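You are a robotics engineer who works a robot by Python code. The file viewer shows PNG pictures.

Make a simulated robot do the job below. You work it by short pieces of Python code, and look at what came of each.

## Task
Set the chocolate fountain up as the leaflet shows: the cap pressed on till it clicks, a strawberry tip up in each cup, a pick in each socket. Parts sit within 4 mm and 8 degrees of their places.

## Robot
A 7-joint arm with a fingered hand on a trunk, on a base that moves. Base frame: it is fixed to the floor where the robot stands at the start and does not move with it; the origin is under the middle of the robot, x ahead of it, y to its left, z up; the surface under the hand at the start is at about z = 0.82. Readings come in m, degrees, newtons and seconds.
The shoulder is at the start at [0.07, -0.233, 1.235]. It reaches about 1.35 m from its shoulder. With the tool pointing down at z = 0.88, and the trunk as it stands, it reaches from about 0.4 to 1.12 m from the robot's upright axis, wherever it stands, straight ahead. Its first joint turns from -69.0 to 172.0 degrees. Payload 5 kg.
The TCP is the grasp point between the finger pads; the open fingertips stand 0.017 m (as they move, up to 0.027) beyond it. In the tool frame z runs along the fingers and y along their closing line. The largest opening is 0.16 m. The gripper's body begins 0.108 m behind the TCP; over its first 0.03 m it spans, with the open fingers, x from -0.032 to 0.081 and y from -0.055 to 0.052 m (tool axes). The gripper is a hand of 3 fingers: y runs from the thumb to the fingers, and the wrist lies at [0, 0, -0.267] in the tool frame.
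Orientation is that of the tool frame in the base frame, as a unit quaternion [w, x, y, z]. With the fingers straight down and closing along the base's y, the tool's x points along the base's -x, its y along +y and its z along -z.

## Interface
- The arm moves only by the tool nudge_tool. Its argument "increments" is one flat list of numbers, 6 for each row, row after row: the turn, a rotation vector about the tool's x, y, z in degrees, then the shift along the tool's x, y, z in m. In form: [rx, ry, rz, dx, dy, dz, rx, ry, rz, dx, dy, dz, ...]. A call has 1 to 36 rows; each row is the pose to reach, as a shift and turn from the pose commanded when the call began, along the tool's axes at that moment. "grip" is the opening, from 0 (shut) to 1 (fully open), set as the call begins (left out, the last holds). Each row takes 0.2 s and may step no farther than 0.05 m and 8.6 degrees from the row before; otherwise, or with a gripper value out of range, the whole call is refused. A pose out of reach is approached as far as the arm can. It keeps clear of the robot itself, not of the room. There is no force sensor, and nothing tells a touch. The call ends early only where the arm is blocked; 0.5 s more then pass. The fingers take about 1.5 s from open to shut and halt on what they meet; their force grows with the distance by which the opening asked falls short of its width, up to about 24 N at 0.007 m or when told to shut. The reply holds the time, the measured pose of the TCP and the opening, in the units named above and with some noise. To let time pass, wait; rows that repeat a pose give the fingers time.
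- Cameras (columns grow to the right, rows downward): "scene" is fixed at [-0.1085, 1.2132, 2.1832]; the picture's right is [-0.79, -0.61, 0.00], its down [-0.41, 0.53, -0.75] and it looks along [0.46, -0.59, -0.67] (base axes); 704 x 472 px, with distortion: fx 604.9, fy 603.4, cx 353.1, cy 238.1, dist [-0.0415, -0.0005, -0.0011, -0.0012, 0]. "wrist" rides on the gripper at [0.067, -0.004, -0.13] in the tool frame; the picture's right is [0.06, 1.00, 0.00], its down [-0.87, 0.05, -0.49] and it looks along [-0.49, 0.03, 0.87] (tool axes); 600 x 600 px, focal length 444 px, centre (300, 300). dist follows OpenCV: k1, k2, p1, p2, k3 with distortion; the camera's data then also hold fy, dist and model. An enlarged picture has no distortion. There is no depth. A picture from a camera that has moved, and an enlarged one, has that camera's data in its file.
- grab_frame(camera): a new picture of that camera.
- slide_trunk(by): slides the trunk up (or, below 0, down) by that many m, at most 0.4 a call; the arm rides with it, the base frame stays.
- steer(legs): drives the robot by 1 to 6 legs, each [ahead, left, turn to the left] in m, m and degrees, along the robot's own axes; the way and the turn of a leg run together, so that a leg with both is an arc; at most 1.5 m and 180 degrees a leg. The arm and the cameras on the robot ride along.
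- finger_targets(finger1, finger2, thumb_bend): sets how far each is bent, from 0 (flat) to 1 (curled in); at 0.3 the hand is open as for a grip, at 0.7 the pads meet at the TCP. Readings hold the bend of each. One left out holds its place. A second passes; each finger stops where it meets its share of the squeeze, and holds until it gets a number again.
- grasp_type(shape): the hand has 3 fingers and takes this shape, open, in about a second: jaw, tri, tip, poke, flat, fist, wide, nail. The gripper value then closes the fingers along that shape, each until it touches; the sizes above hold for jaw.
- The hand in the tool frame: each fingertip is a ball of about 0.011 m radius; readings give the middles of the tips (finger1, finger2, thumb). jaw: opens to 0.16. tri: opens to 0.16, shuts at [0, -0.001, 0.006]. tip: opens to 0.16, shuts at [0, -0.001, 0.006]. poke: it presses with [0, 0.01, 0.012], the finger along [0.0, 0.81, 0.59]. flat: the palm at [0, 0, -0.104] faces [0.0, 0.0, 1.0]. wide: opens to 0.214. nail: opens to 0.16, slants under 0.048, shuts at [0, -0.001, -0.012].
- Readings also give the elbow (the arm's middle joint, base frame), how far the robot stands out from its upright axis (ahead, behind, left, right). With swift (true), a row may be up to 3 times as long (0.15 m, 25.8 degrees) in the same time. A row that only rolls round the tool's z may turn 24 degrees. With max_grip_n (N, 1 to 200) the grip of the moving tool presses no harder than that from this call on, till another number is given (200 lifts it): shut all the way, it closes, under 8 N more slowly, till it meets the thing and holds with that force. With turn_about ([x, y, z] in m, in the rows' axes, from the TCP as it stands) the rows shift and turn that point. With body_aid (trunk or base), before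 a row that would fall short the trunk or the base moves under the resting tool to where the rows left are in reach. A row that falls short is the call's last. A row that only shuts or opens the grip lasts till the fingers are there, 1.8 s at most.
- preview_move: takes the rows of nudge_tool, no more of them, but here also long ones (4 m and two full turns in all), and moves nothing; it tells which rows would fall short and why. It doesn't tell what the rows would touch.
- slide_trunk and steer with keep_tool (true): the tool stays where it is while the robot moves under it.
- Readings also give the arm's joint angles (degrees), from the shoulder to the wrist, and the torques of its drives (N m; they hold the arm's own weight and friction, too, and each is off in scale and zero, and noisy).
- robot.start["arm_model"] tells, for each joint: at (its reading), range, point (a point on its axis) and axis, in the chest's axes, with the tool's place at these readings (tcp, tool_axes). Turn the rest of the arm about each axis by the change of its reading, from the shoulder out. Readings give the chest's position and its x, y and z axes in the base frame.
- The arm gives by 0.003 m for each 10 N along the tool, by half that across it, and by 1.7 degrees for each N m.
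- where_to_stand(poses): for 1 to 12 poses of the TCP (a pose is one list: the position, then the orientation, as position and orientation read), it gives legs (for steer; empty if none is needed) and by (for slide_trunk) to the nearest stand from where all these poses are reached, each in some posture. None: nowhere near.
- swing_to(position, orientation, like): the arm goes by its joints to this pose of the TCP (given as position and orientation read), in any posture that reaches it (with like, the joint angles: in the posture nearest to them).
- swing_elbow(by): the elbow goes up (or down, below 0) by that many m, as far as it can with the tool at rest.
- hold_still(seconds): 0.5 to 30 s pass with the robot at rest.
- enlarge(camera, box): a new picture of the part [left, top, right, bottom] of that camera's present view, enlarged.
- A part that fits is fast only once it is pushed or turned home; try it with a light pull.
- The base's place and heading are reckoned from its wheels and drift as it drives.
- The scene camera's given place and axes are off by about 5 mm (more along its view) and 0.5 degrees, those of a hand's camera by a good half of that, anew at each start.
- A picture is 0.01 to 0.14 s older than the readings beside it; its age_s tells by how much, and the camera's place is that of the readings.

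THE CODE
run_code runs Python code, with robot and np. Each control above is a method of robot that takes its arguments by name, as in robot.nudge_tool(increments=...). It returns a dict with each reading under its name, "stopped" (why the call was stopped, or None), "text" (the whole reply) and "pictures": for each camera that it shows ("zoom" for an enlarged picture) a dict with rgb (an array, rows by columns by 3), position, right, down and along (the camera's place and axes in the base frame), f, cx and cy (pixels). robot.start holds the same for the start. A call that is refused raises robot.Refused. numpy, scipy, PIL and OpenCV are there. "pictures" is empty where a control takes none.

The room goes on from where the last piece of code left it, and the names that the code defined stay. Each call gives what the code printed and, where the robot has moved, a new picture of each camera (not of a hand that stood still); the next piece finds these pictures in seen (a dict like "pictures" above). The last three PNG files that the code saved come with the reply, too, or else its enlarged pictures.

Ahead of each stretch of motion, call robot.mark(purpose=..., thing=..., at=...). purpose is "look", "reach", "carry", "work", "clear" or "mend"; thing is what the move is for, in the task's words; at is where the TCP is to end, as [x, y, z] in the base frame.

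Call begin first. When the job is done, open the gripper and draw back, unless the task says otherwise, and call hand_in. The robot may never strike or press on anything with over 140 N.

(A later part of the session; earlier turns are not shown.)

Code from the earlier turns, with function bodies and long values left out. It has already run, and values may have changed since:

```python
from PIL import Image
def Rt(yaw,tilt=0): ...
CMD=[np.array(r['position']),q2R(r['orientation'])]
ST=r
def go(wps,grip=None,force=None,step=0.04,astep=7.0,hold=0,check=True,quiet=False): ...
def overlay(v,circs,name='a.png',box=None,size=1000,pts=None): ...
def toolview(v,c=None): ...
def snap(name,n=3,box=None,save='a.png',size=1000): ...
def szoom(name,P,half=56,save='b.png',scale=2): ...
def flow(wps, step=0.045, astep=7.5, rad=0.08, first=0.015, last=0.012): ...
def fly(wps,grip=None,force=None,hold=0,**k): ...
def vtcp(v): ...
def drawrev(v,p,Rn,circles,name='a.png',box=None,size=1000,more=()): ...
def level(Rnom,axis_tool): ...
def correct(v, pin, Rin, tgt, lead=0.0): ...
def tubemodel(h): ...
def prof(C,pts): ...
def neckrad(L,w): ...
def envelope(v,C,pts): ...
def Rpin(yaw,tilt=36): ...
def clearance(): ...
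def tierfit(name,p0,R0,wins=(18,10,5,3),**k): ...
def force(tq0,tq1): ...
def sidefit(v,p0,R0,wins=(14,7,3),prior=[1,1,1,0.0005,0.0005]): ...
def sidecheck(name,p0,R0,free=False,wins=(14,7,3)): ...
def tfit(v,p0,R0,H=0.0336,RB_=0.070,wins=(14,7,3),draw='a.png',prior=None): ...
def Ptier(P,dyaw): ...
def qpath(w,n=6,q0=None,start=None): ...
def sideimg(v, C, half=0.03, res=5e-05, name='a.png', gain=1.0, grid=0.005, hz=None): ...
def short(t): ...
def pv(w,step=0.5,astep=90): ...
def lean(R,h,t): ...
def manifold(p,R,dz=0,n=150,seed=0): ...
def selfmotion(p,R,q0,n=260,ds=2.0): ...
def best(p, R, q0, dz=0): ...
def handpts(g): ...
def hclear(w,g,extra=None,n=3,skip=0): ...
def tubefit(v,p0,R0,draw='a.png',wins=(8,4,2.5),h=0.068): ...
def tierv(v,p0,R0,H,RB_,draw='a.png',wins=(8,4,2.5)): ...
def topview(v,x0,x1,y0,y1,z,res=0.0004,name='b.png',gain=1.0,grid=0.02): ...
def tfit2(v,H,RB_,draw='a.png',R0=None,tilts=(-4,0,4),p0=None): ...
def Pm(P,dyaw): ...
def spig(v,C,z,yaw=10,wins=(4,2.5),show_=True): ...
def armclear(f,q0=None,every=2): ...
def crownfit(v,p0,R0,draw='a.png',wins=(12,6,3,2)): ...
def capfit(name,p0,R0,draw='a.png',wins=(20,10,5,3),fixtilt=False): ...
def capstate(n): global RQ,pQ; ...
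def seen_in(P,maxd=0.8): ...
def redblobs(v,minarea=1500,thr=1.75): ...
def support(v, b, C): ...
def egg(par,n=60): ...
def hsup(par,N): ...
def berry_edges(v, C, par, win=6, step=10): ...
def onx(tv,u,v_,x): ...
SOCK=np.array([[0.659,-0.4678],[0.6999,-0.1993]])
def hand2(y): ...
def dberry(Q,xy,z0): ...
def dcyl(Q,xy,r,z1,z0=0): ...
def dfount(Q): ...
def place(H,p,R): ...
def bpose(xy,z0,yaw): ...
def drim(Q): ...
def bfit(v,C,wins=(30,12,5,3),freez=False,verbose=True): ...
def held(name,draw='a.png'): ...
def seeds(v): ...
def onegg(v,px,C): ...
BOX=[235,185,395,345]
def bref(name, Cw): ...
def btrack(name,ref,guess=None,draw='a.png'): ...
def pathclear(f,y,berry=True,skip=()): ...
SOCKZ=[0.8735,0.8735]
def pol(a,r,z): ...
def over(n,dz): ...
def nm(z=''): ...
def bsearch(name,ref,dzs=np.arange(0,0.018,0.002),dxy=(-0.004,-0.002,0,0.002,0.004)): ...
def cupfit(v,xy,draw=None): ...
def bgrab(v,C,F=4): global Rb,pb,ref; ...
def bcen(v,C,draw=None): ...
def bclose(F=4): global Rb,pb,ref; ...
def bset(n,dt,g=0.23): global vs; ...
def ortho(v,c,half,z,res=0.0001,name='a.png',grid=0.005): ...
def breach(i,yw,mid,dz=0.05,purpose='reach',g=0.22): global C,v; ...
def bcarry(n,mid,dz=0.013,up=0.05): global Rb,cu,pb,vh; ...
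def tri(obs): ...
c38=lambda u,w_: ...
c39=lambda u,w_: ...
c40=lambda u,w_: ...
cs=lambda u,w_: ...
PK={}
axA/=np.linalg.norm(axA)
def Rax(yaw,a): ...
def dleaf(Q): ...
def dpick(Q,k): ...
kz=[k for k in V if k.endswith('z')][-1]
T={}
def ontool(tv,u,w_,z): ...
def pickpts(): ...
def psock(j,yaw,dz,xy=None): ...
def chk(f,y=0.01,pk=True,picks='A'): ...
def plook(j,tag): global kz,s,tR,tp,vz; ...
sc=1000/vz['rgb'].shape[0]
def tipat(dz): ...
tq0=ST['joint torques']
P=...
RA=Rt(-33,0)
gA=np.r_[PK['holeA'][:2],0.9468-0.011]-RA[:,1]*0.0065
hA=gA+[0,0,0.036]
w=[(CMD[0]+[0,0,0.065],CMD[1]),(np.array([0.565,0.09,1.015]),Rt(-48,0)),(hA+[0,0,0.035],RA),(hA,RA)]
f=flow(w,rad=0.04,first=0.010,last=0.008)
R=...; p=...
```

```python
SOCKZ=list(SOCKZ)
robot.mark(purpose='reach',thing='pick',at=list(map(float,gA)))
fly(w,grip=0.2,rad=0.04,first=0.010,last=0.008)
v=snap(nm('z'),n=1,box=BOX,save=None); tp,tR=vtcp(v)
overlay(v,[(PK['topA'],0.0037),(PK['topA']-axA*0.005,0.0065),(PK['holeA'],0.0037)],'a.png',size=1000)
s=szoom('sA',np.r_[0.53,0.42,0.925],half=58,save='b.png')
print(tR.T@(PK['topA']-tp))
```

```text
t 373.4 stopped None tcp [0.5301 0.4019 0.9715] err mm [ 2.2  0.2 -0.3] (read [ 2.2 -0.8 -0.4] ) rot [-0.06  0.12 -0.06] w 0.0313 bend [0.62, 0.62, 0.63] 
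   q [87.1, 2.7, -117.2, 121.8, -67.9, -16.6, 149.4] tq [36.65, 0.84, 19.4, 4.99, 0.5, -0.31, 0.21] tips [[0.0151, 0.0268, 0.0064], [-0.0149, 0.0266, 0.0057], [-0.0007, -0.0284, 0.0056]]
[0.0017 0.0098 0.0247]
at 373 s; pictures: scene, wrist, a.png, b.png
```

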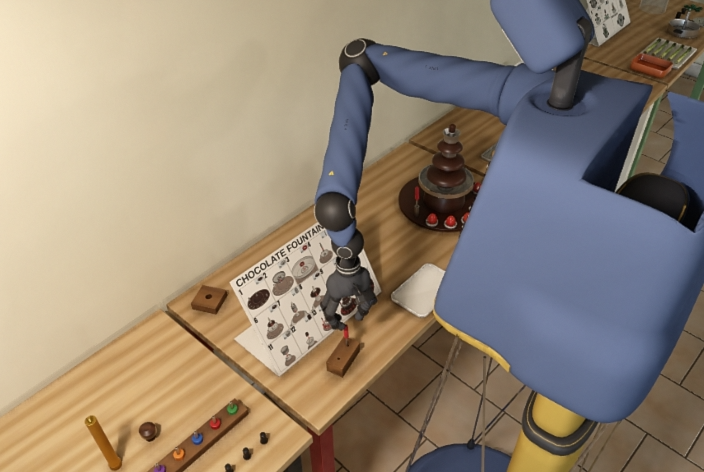

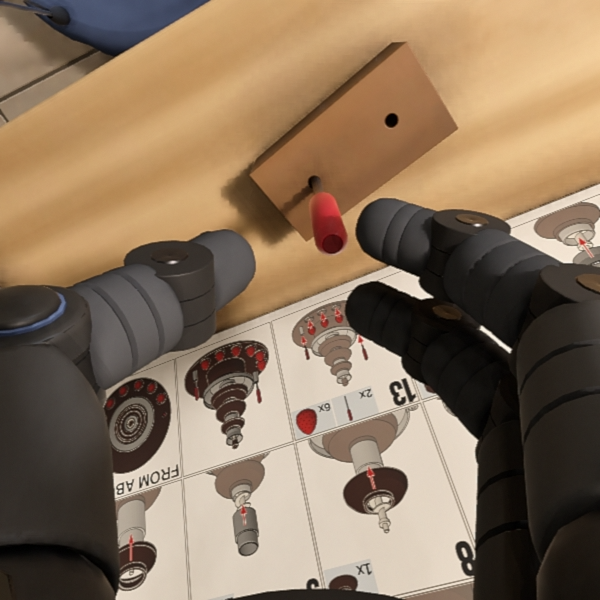

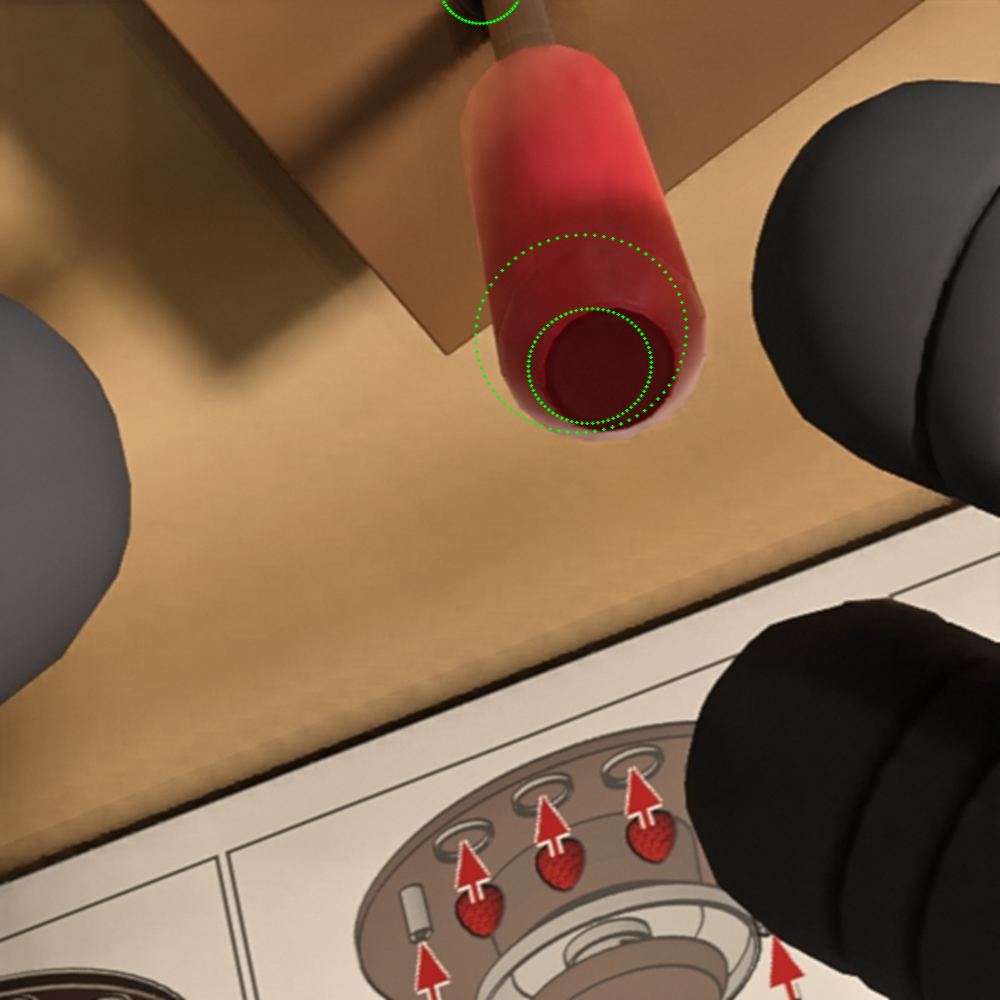

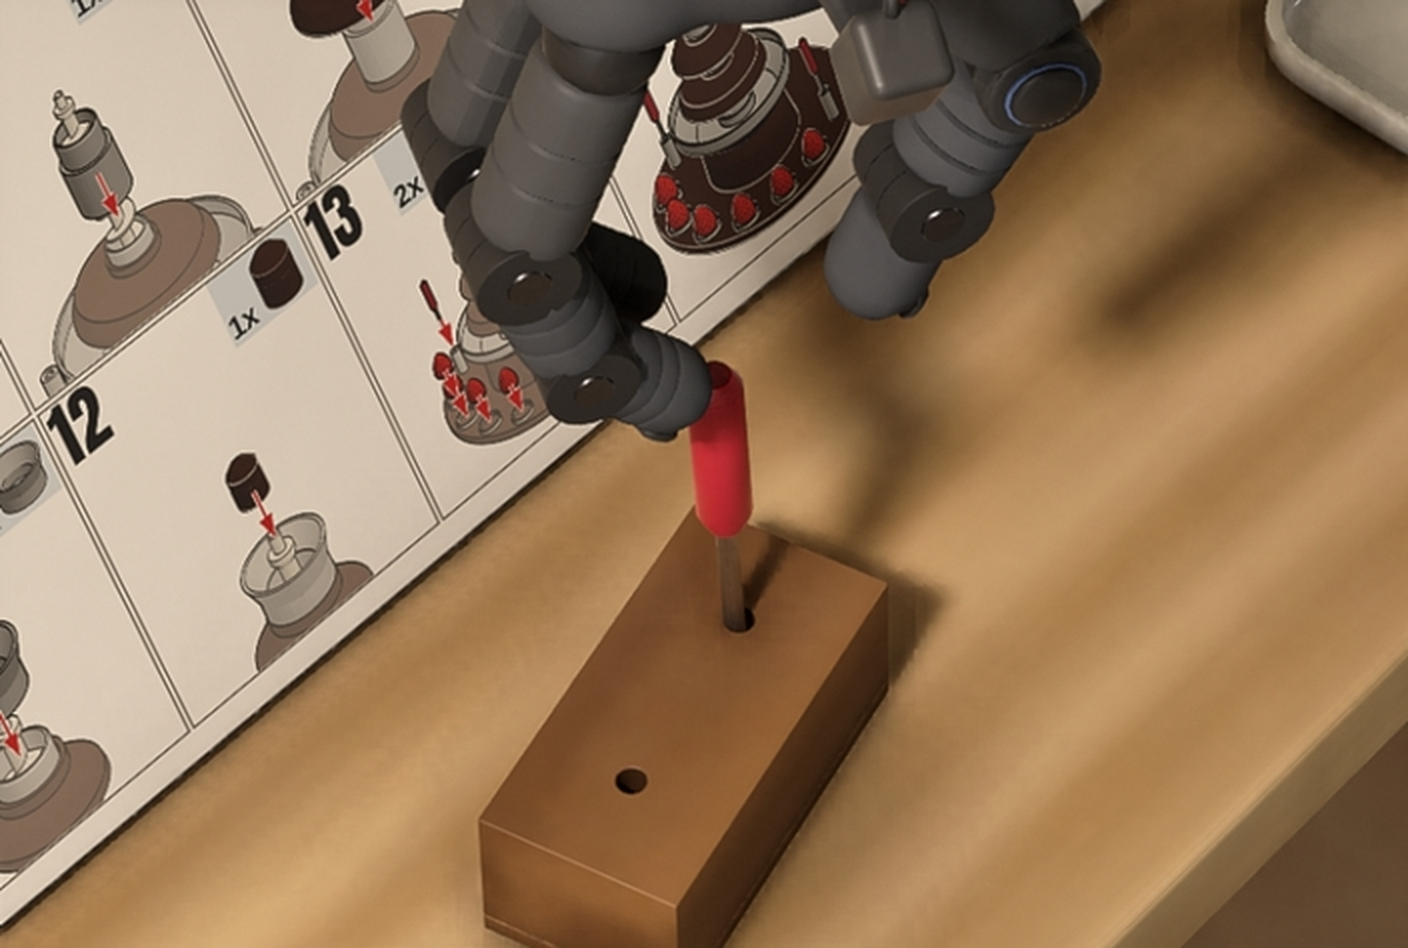

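```python
R=CMD[1]; p=CMD[0]+R@np.array([0.0009,0.0005,0.0357])
go([(p-R[:,2]*0.006,R,0.016),(p,R)])
vz=snap(nm('z'),n=1,box=BOX,save=None); tp,tR=vtcp(vz)
overlay(toolview(vz),[(np.array([0,0.0108,-0.011]),0.0037),(np.array([0,0.0106,-0.006]),0.0065),(np.array([0,0.0086,0.034]),0.0065)],'a.png',size=900)
```

```text
t 374.4 stopped None tcp [0.5277 0.4022 0.9348] err mm [ 0.3 -0.4 -1.3] (read [-0.6 -1.2 -1.5] ) rot [-0.19  0.12 -0.07] w 0.0313 bend [0.62, 0.62, 0.63] 
   q [84.1, 2.5, -119.1, 119.1, -66.8, -19.1, 147.1] tq [37.25, 0.07, 19.09, 5.89, 0.51, -0.33, 0.23] tips [[0.0151, 0.0268, 0.0064], [-0.0149, 0.0266, 0.0057], [-0.0007, -0.0284, 0.0056]]
at 374 s; pictures: scene, wrist, a.png
```

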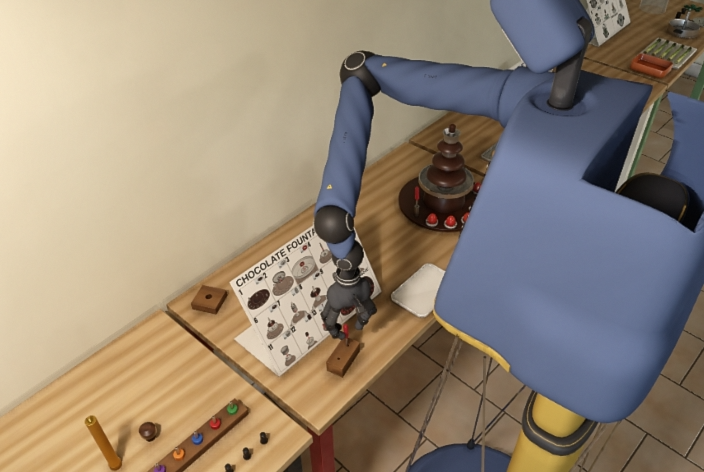

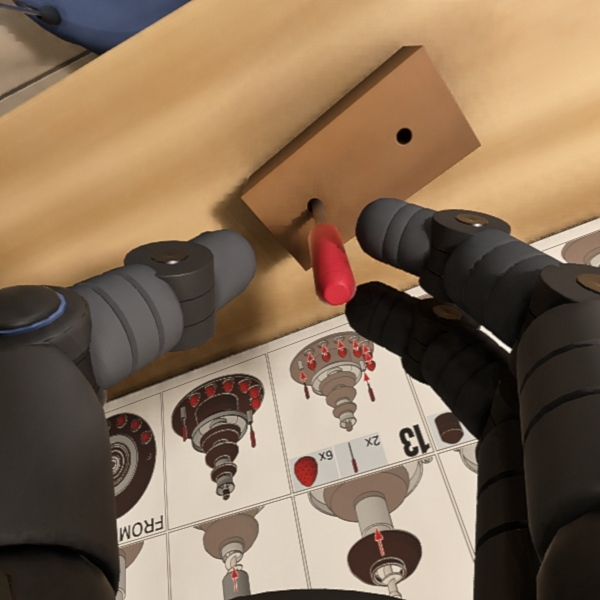

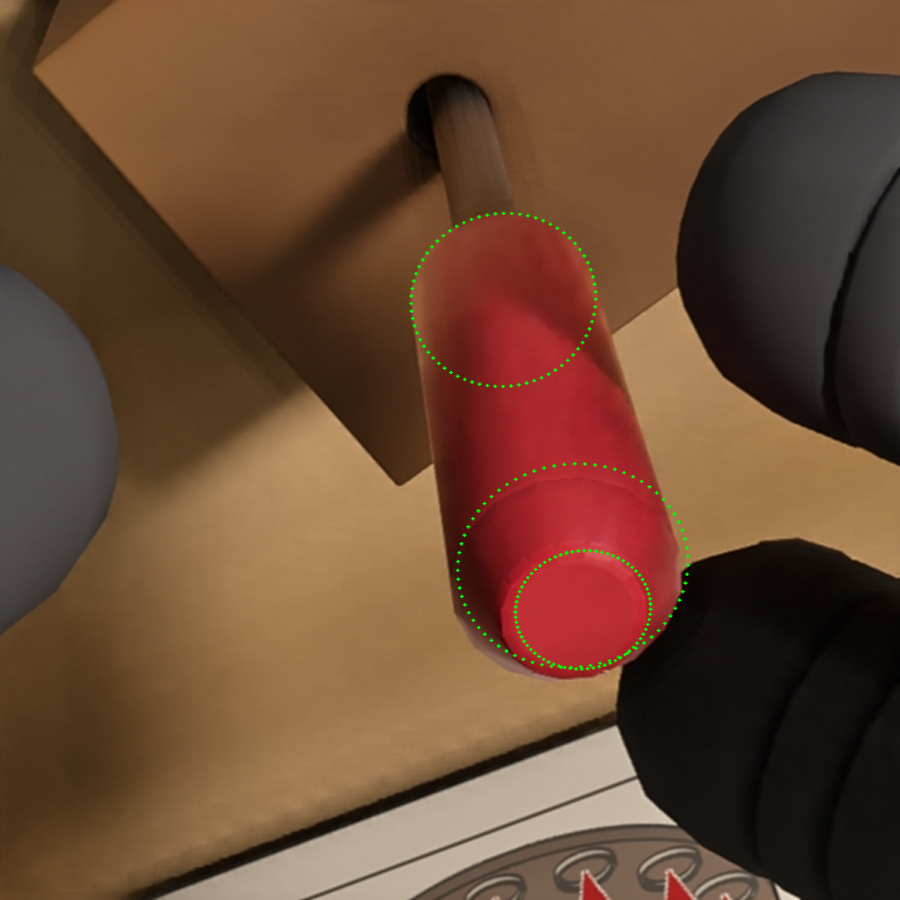

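```python
go([(CMD[0],CMD[1])],grip=0,force=6,hold=6)
kz=nm('z'); vz=snap(kz,n=1,box=BOX,save=None); tp,tR=vtcp(vz)
overlay(toolview(vz),[(np.array([0,0.0078,-0.011]),0.0037),(np.array([0,0.0055,0.076]),0.0037)],'a.png',size=900)
s=szoom('sA2',np.r_[0.53,0.42,0.925],half=58,save='b.png')
```

```text
t 377.0 stopped None tcp [0.5277 0.4021 0.935 ] err mm [ 0.4 -0.4 -1.1] (read [-0.5 -1.2 -1.3] ) rot [-0.15  0.09 -0.08] w 0.0 bend [0.71, 0.71, 0.7] 
   q [84.1, 2.5, -119.1, 119.1, -66.8, -19.1, 147.1] tq [36.82, -0.73, 19.01, 5.33, 0.38, -0.3, 0.19] tips [[0.0146, 0.0087, 0.006], [-0.0147, 0.0082, 0.0065], [0.0005, -0.0044, 0.0038]]
at 377 s; pictures: scene, wrist, a.png, b.png
```

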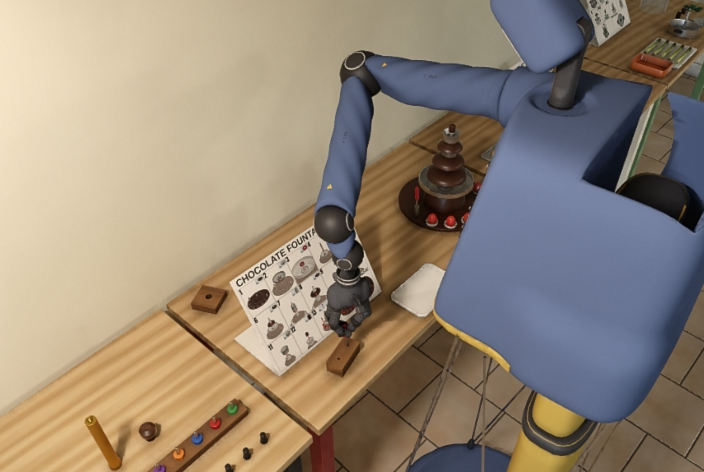

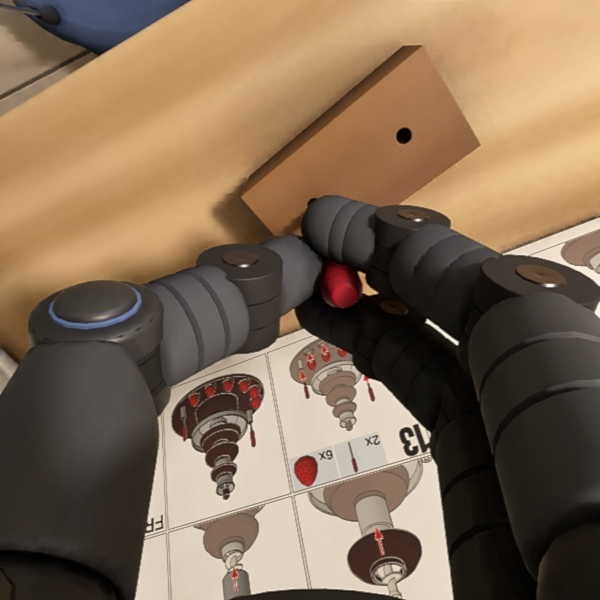

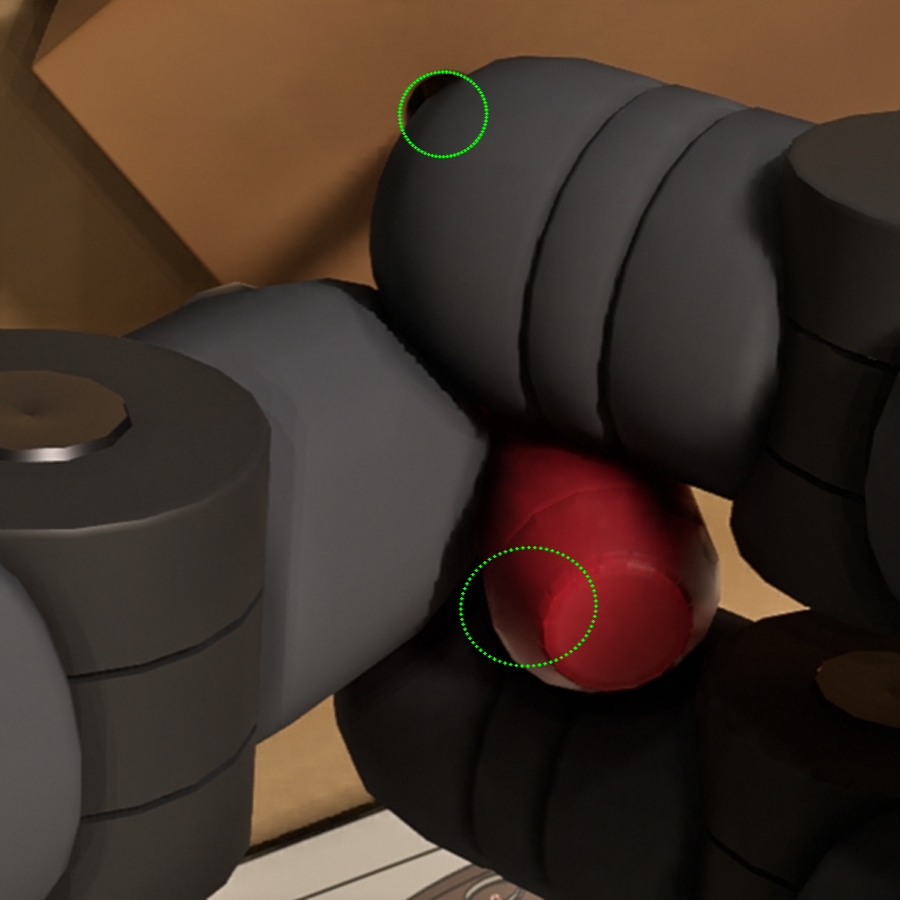

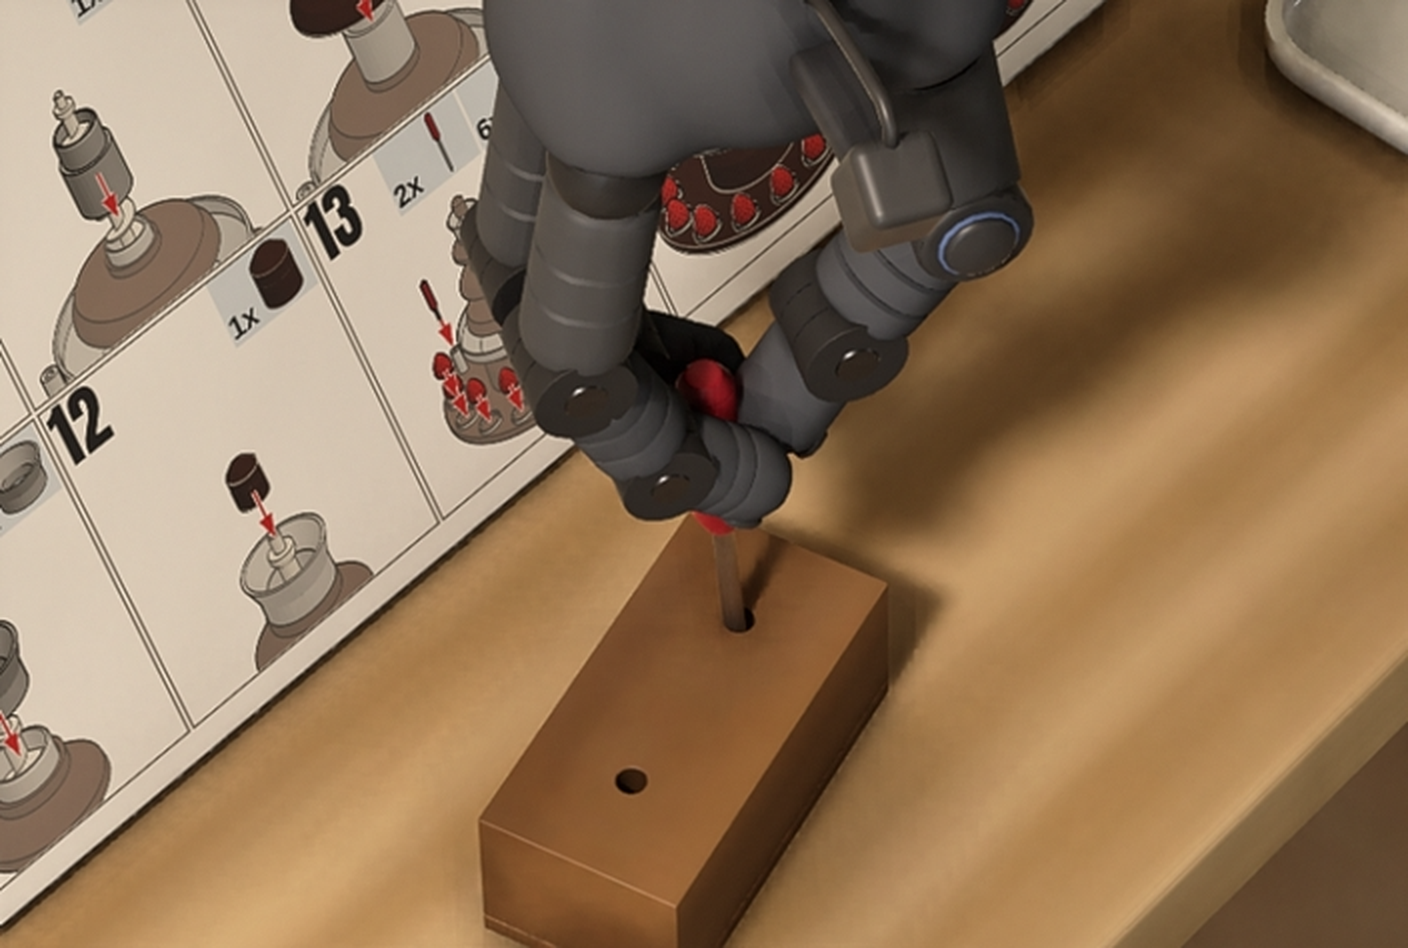

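```python
R=CMD[1]; p=CMD[0].copy()
robot.mark(purpose='carry',thing='pick',at=[float(SOCK[0][0]),float(SOCK[0][1]),0.947])
d=lambda y,z:(p+R@np.array([0,y,-z]),R)
go([d(-0.002,0.003),d(-0.002,0.011),d(-0.001,0.028),d(0,0.046),d(0,0.058)])
kz=nm('z'); vz=snap(kz,n=1,box=[250,140,400,320],save=None); tp,tR=vtcp(vz)
Image.fromarray(vz['rgb']).resize((1000,1200),Image.LANCZOS).save('a.png')
s=szoom('sA3',np.r_[0.53,0.41,0.935],half=58,save='b.png')
```

```text
t 378.5 stopped None tcp [0.5287 0.4027 0.9937] err mm [ 1.3  0.1 -0.4] (read [ 0.1 -0.4 -0.2] ) rot [-0.01  0.03 -0.04] w 0.0 bend [0.71, 0.71, 0.7] 
   q [88.2, 2.7, -116.0, 122.9, -68.8, -15.4, 150.7] tq [37.37, 1.76, 19.59, 4.57, 0.34, -0.21, 0.18] tips [[0.0146, 0.0087, 0.006], [-0.0147, 0.0082, 0.0065], [0.0005, -0.0044, 0.0038]]
at 378 s; pictures: scene, wrist, a.png, b.png
```

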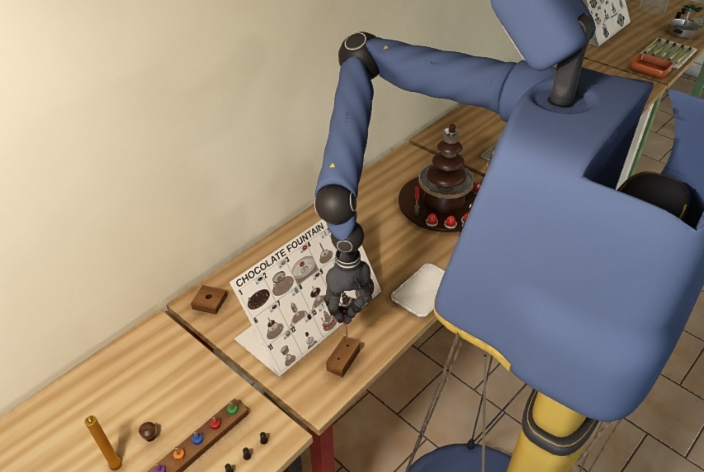

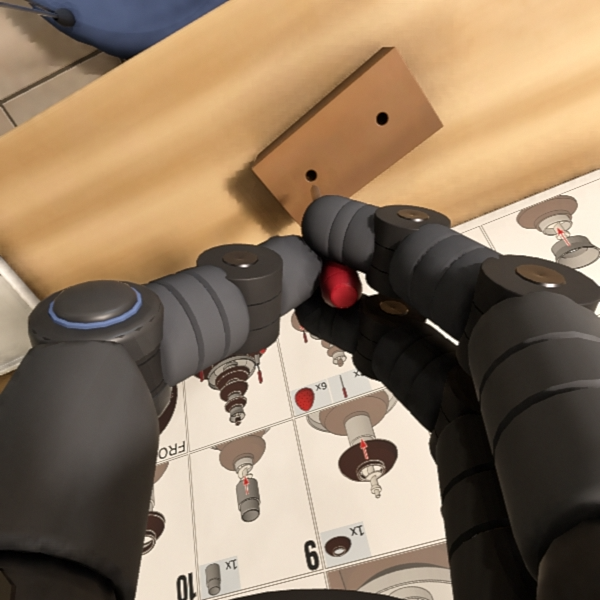

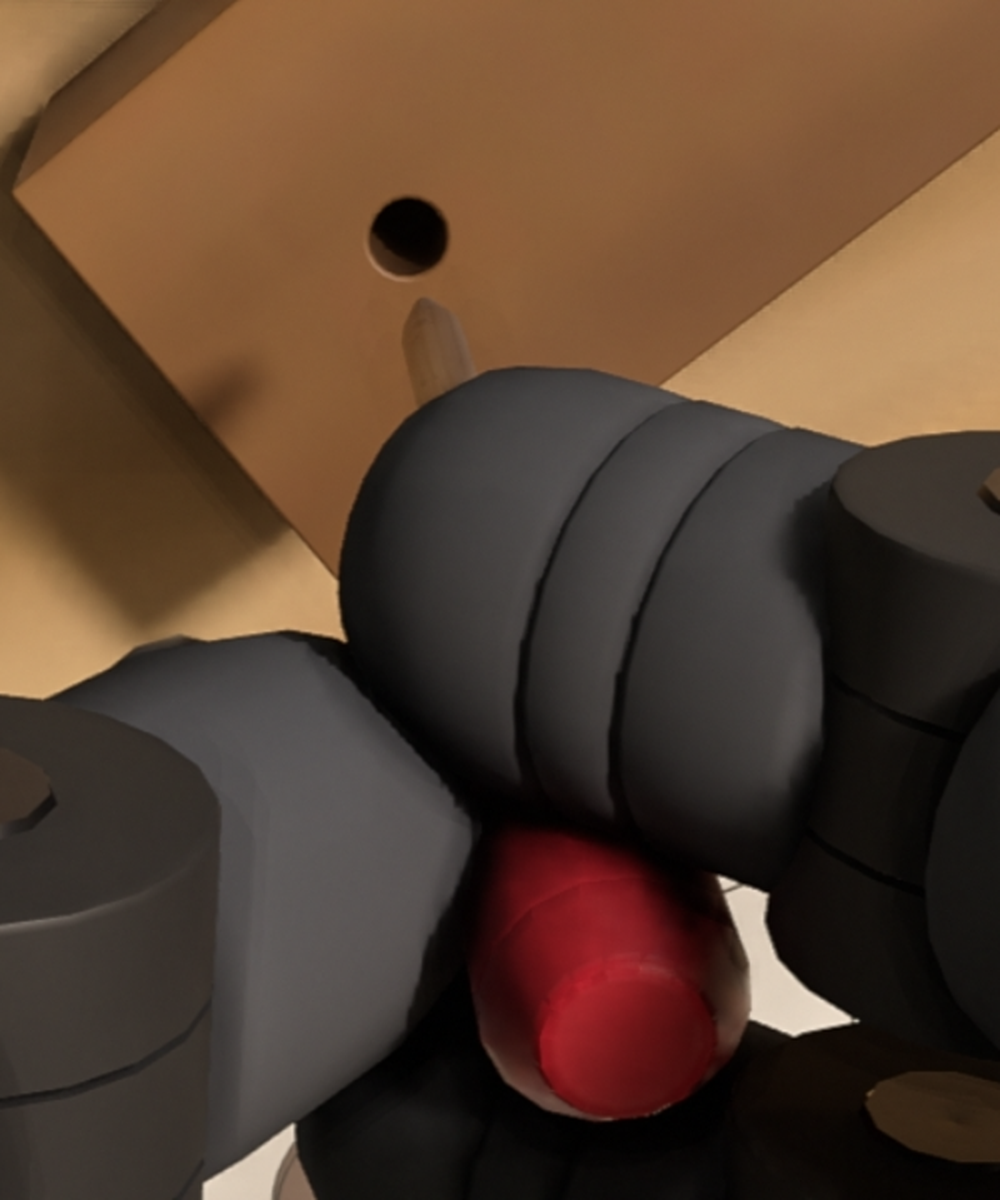

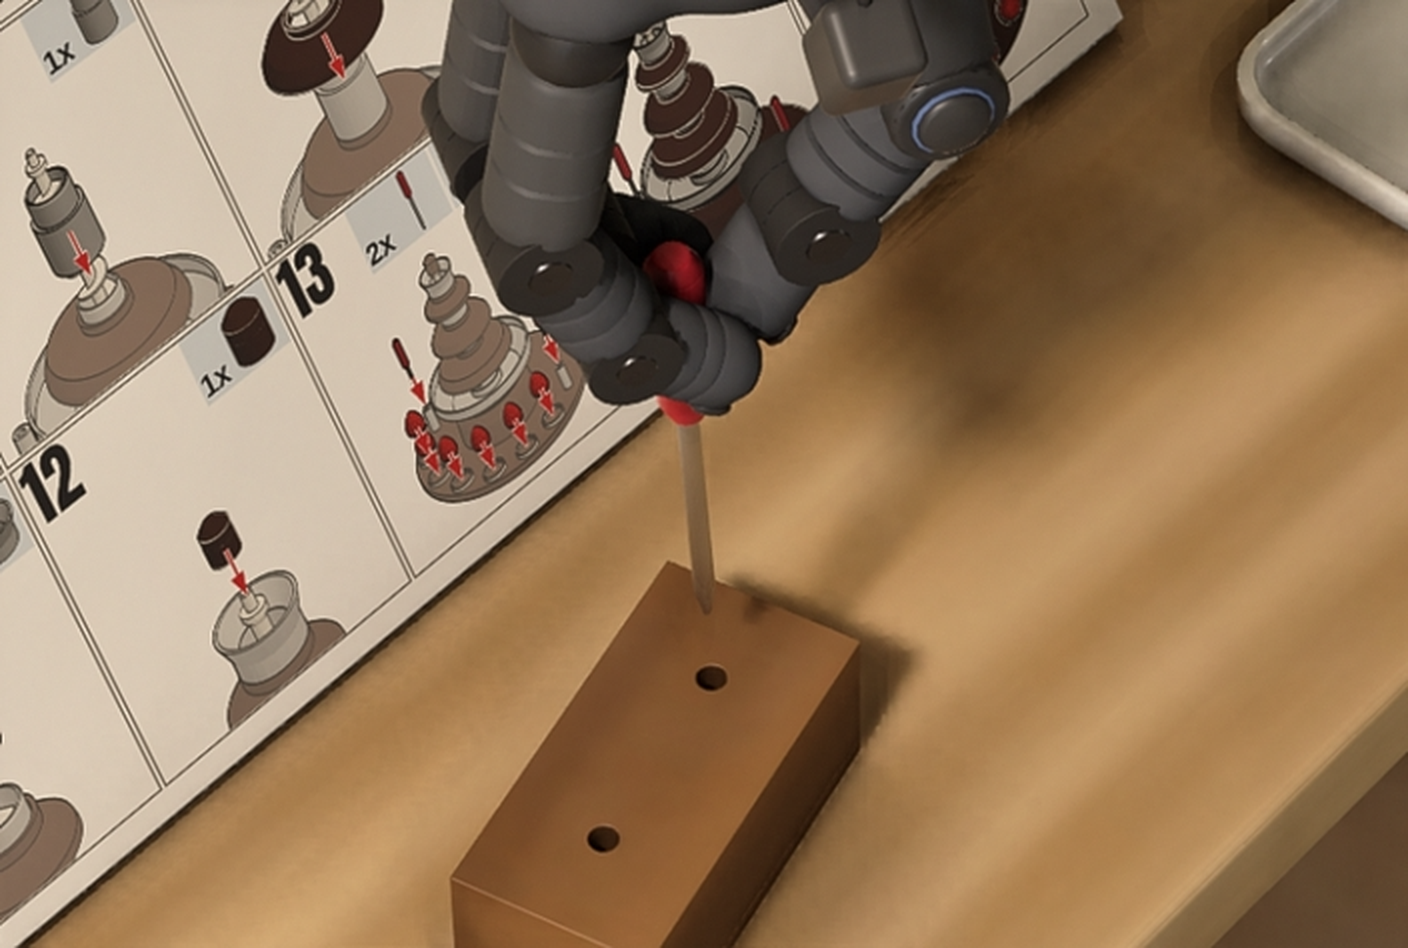

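```python
sc=1000/vz['rgb'].shape[1]
for n,(a_,b_) in dict(tip=((427,306),(707,613)),top=((628,1041),(672,257)),hole=((408,238),(711,678))).items():
    T[n],e=tri([(kz,a_[0]/sc,a_[1]/sc),('sA3',b_[0]/2,b_[1]/2)]); print(n,T[n].round(4),e,(tR.T@(T[n]-tp)).round(4))
print('len',np.linalg.norm(T['tip']-T['top']))
tv=toolview(vz); ptip=ontool(tv,427/sc,306/sc,0.1090); ptop=ontool(tv,628/sc,1041/sc,-0.0118); print(ptip,ptop)
YR=78
w=[(np.array([0.522,0.36,1.012]),Rt(-28,0)),(np.array([0.50,-0.20,1.012]),Rt(25,0)),(pol(205,0.19,1.012),Rt(45,0)),(pol(245,0.175,1.012),Rt(65,0)),psock(0,YR,0.026),psock(0,YR,0.008)]
f=flow(w,rad=0.05,first=0.012,last=0.008); print(len(f)); chk(f,picks='L'); print(armclear(f)); print(pv(w+[psock(0,YR,-0.04)])); qpath(w+[psock(0,YR,-0.04)])
p,R=psock(0,YR,-0.040); print([round(dfount(place(hand2(y),p,R))*1000) for y in (0.01,0.027)], round(dfount(place(hand2(0.027),p+R[:,1]*0.008,R))*1000))
```

```text
tip [0.5319 0.408  0.8829] [np.float64(0.4), np.float64(0.4)] [0.0002 0.0063 0.1107]
top [0.5352 0.413  1.0055] [np.float64(0.6), np.float64(0.6)] [ 0.0002  0.0122 -0.0118]
hole [0.532  0.4069 0.8584] [np.float64(0.3), np.float64(0.3)] [-0.0005  0.0054  0.1352]
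len 0.1226856558434078
[0.0005 0.0065 0.109 ] [-0.0004  0.0125 -0.0118]
26
fount,leaf,pick,berry,sock
[[593 567 530 495 453 411 370 331 293 257 224 194 160 130 106  89  77  73  73  77  71  67  57  41  34  34]
 [104 108 111 110 108 107 105 103 108 163 999 999 999 999 999 999 999 999 999 999 999 999 999 999 999 999]
 [564 539 503 469 428 389 351 316 283 253 228 208 196 188 184 185 193 209 232 255 268 274 270 256 247 245]
 [563 540 505 472 433 395 358 322 283 246 209 170 134 104  85  61  52  47  46  50  47  42  39  42  52  53]
 [582 559 525 493 454 417 381 349 319 287 256 230 210 198 195 196 204 206 181 150 113  80  48  26  16   5]]
[430. 393. 338. 295. 295. 306. 291. 242. 212. 214. 210. 200. 182. 175.]
every row is in reach | 
    [0.522 0.36  1.012] q [  89.    8. -115.  128.  -70.  -17.  145.] e 0.0 elbow [0.73 0.02 1.52]
    [ 0.5   -0.2    1.012] q [ 35.  87. -61. 132. -71. -19.  16.] e 0.0 elbow [ 0.22 -0.49  1.51]
    [ 0.496 -0.412  1.012] q [  5. 104. -45. 115. -48.  -2. -28.] e 0.0 elbow [ 0.19 -0.48  1.66]
    [ 0.594 -0.49   1.012] q [  9.  91. -33.  96. -66.  -1. -60.] e 0.0 elbow [ 0.2  -0.49  1.54]
    [ 0.671 -0.471  1.008] q [ 57.  81. -74.  87. -76.  -3. -73.] e 0.0 elbow [ 0.28 -0.48  1.49]
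    [ 0.671 -0.471  0.99 ] q [ 56.  80. -74.  86. -74.  -3. -74.] e 0.0 elbow [ 0.28 -0.48  1.49]
    [ 0.671 -0.471  0.942] q [ 52.  78. -74.  83. -70.  -3. -75.] e 0.0 elbow [ 0.29 -0.48  1.47]
[13, 12] 12
at 378 s; pictures: scene, wrist
```

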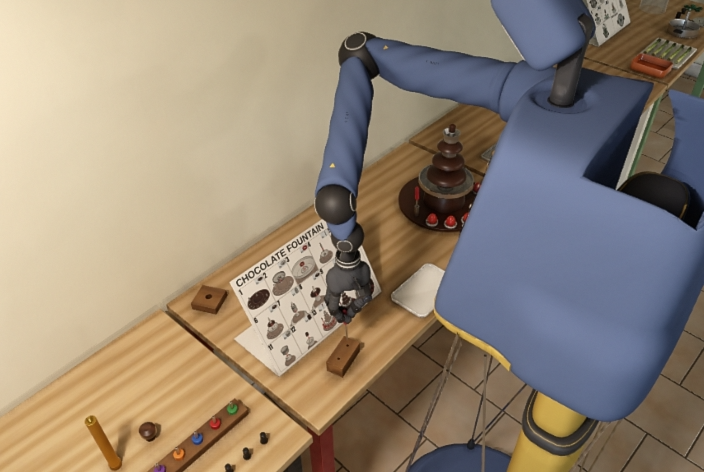

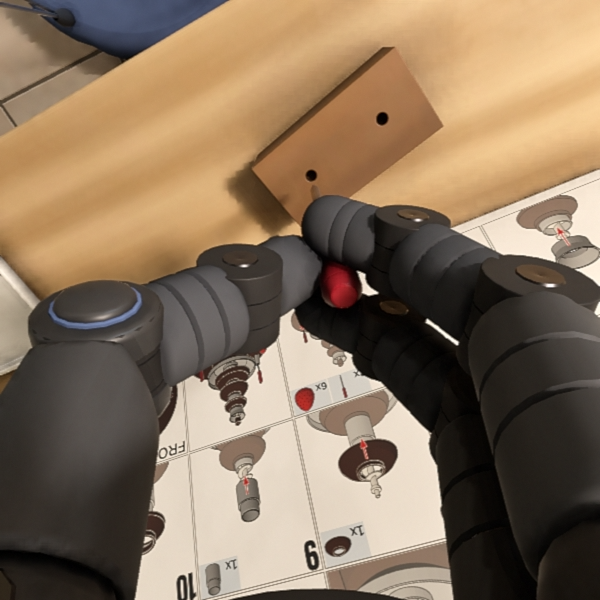

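```python
fly(w,rad=0.05,first=0.012,last=0.008)
plook(0,'sR1')
```

```text
t 384.8 stopped None tcp [ 0.6703 -0.4729  0.9889] err mm [-0.3 -2.3 -1.1] (read [ 0.5 -2.4 -0.7] ) rot [-0.03  0.15 -0.07] w 0.0 bend [0.71, 0.71, 0.7] 
   q [92.7, 80.3, -117.3, 89.2, -67.8, 1.7, -69.3] tq [19.3, -1.27, 21.25, 0.19, 0.24, -0.19, 0.23] tips [[0.0146, 0.0087, 0.006], [-0.0147, 0.0082, 0.0065], [0.0005, -0.0044, 0.0038]]
at 385 s; pictures: scene, wrist, a.png, b.png
```

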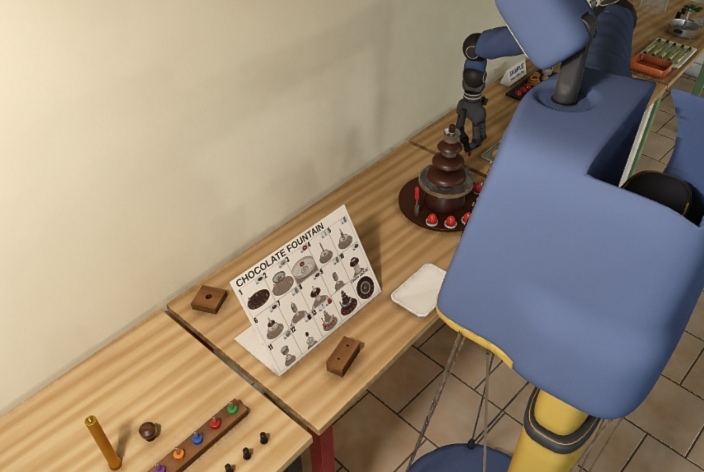

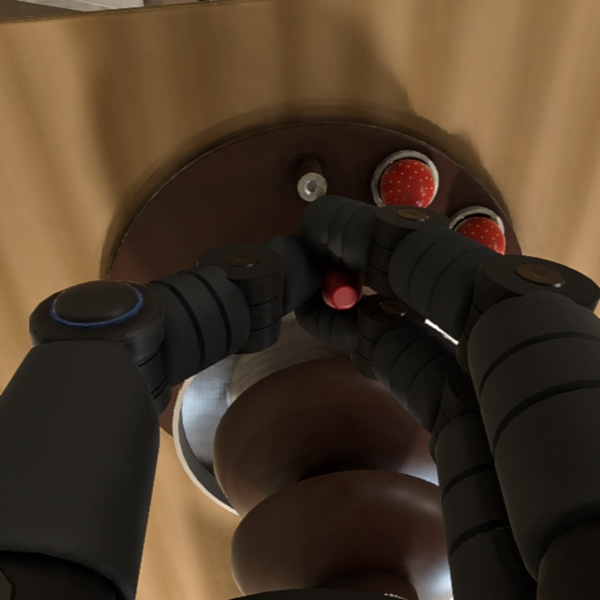

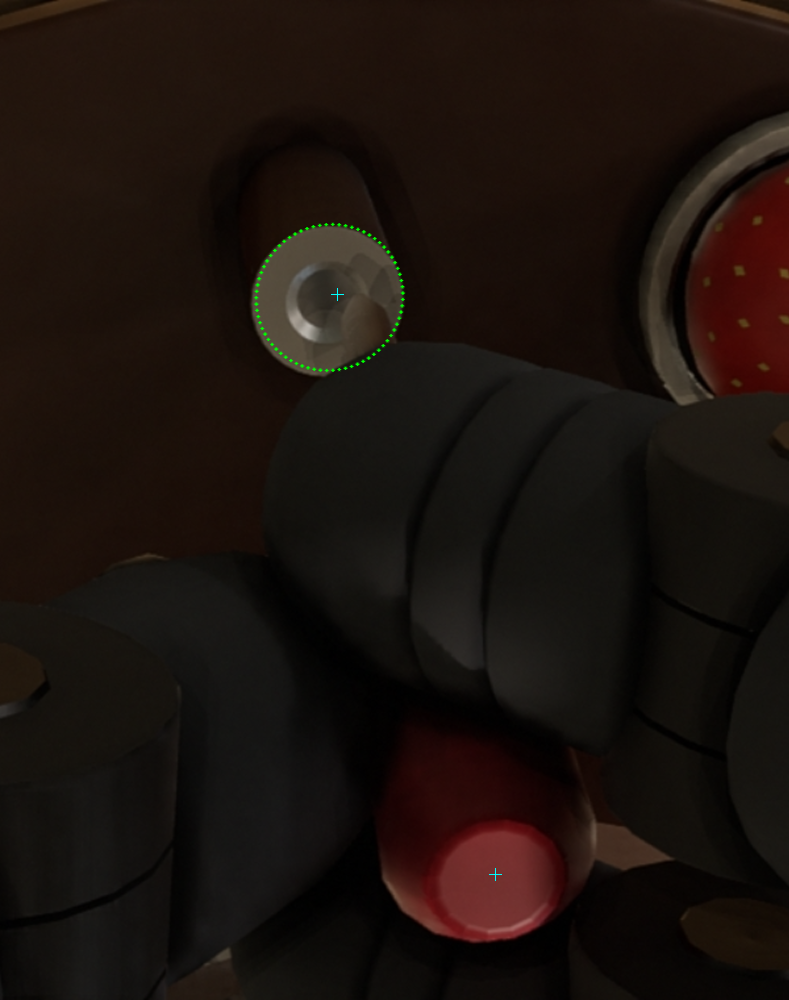

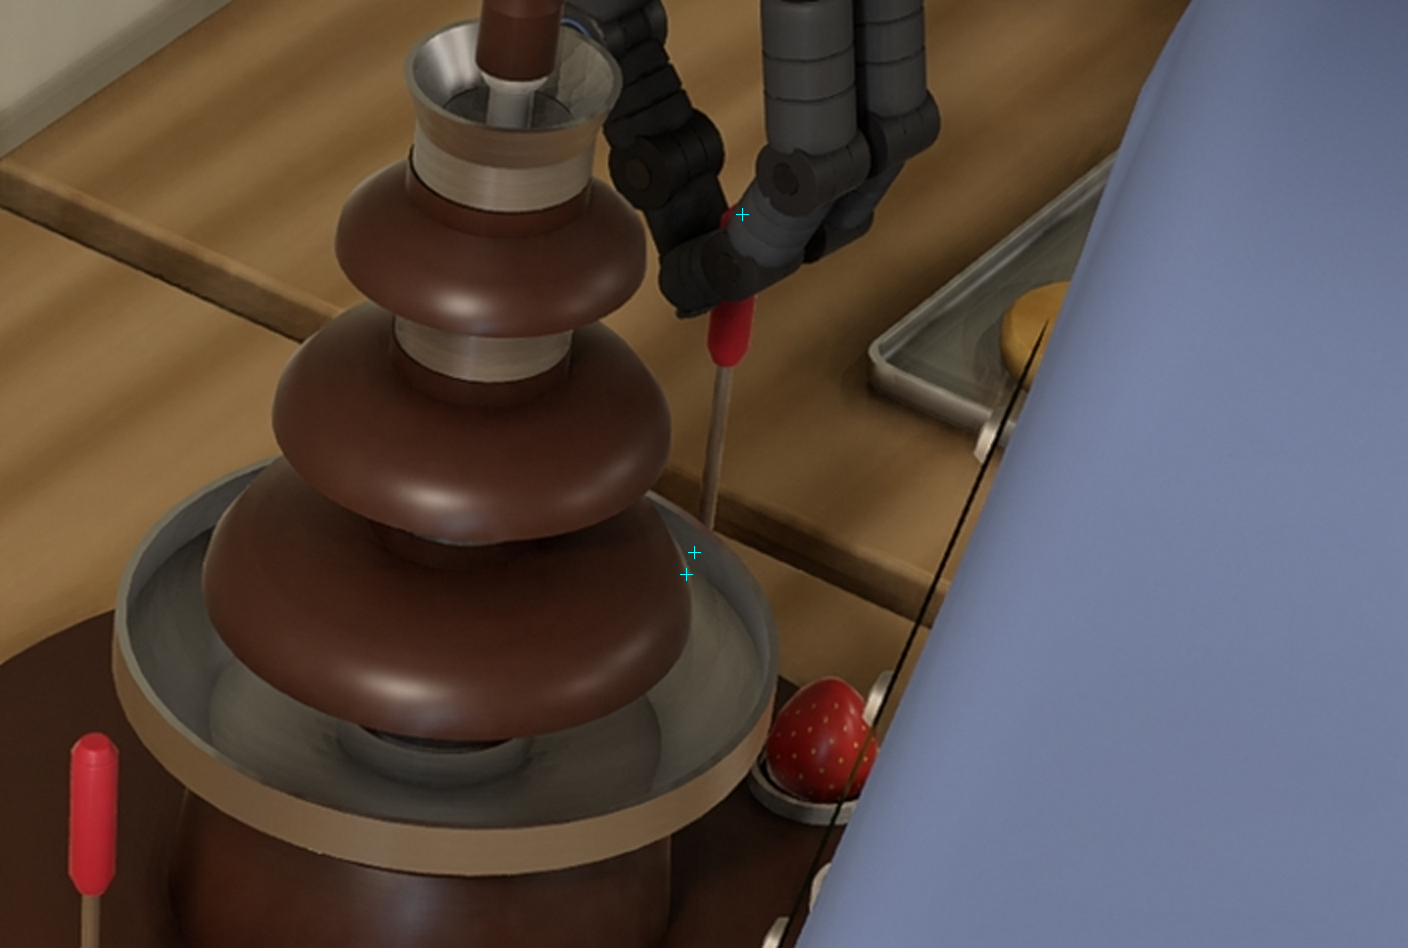

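```python
sc=1000/vz['rgb'].shape[0]
im=Image.fromarray(vz['rgb']).crop((int(230/sc),int(200/sc),int(430/sc),int(400/sc))); print(int(230/sc),int(200/sc),im.size)
g=np.clip(np.array(im.resize((1000,1000),Image.LANCZOS))*2.2,0,255).astype(np.uint8); Image.fromarray(g).save('a.png')
```

```text
174 152 (152, 152)
at 385 s; pictures: a.png
```

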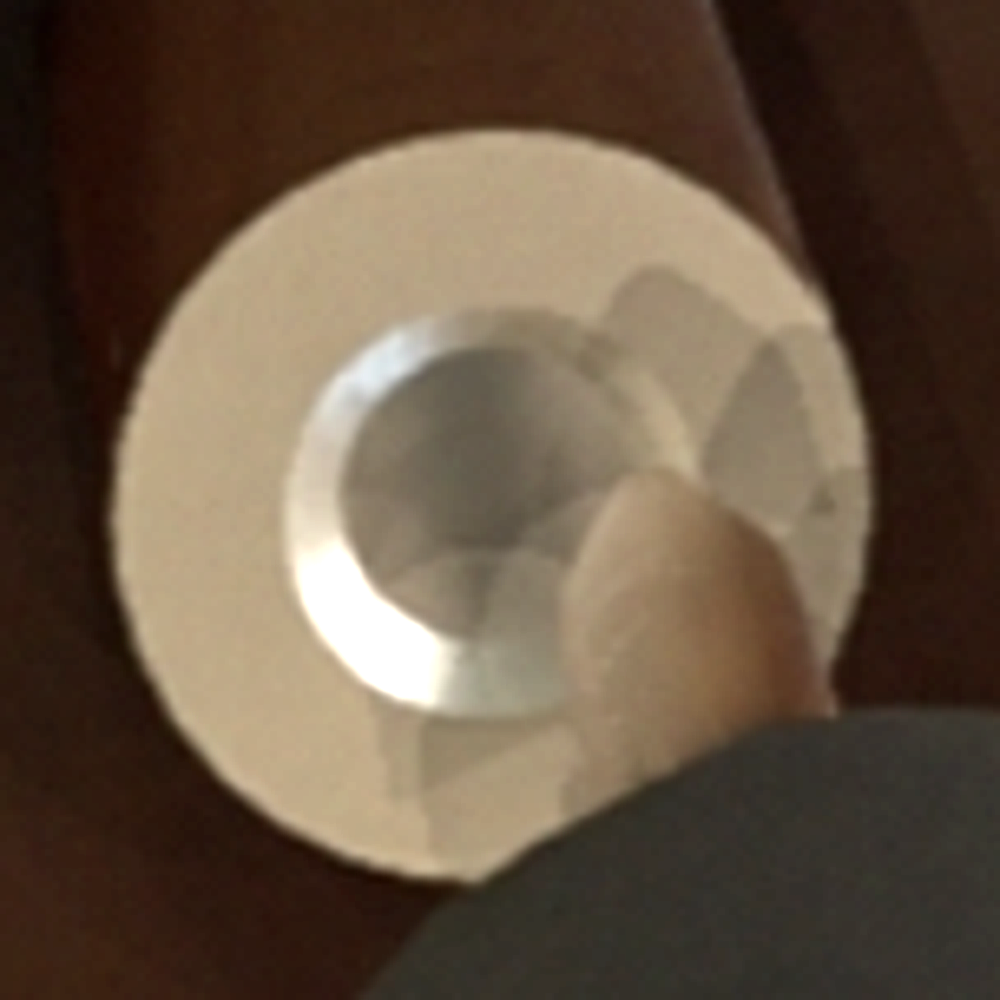

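```python
tv=toolview(vz)
hole_t=ontool(tv,174+492*0.152,152+507*0.152,0.1152); ptip=ontool(tv,174+657*0.152,152+505*0.152,0.1093); ptop=ontool(tv,495/sc,878/sc,-0.0118)
print(hole_t,ptip,ptop,'hole world',tp+tR@hole_t,'hole-tip',(tR@(hole_t-ptip)*1000).round(1))
a=(ptop-ptip)/np.linalg.norm(ptop-ptip); print('lean',tR@a)
R2=level(tR,a)@tR.T@CMD[1]
tipc=CMD[0]+CMD[1]@ptip; holec=tipc+tR@(hole_t-ptip)
tq0=ST['joint torques']
go([tipat(0.0045),tipat(0.002)])
kz=nm('z'); vz=snap(kz,n=1,box=[250,130,400,320],save=None); tp,tR=vtcp(vz)
im=Image.fromarray(vz['rgb']).crop((190,152,342,304)); g=np.clip(np.array(im.resize((1000,1000),Image.LANCZOS))*2.2,0,255).astype(np.uint8); Image.fromarray(g).save('a.png')
```

```text
[-0.002   0.0059  0.1152] [-0.0002  0.009   0.1093] [-0.0006  0.0125 -0.0118] hole world [ 0.6593 -0.4677  0.8741] hole-tip [ 3.2  1.3 -6. ]
lean [ 0.0221 -0.007   0.9997]
t 385.6 stopped None tcp [ 0.6718 -0.4689  0.9854] err mm [ 0.4 -0.3 -0.8] (read [ 2.1 -2.8 -0.5] ) rot [ 0.29  0.02 -0.05] w 0.0 bend [0.71, 0.71, 0.7] 
   q [92.2, 80.8, -117.2, 90.1, -66.2, 0.9, -68.9] tq [18.35, -0.26, 21.41, 0.18, 0.3, -0.33, 0.21] tips [[0.0146, 0.0087, 0.006], [-0.0147, 0.0082, 0.0065], [0.0005, -0.0044, 0.0038]]
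at 386 s; pictures: scene, wrist, a.png
```

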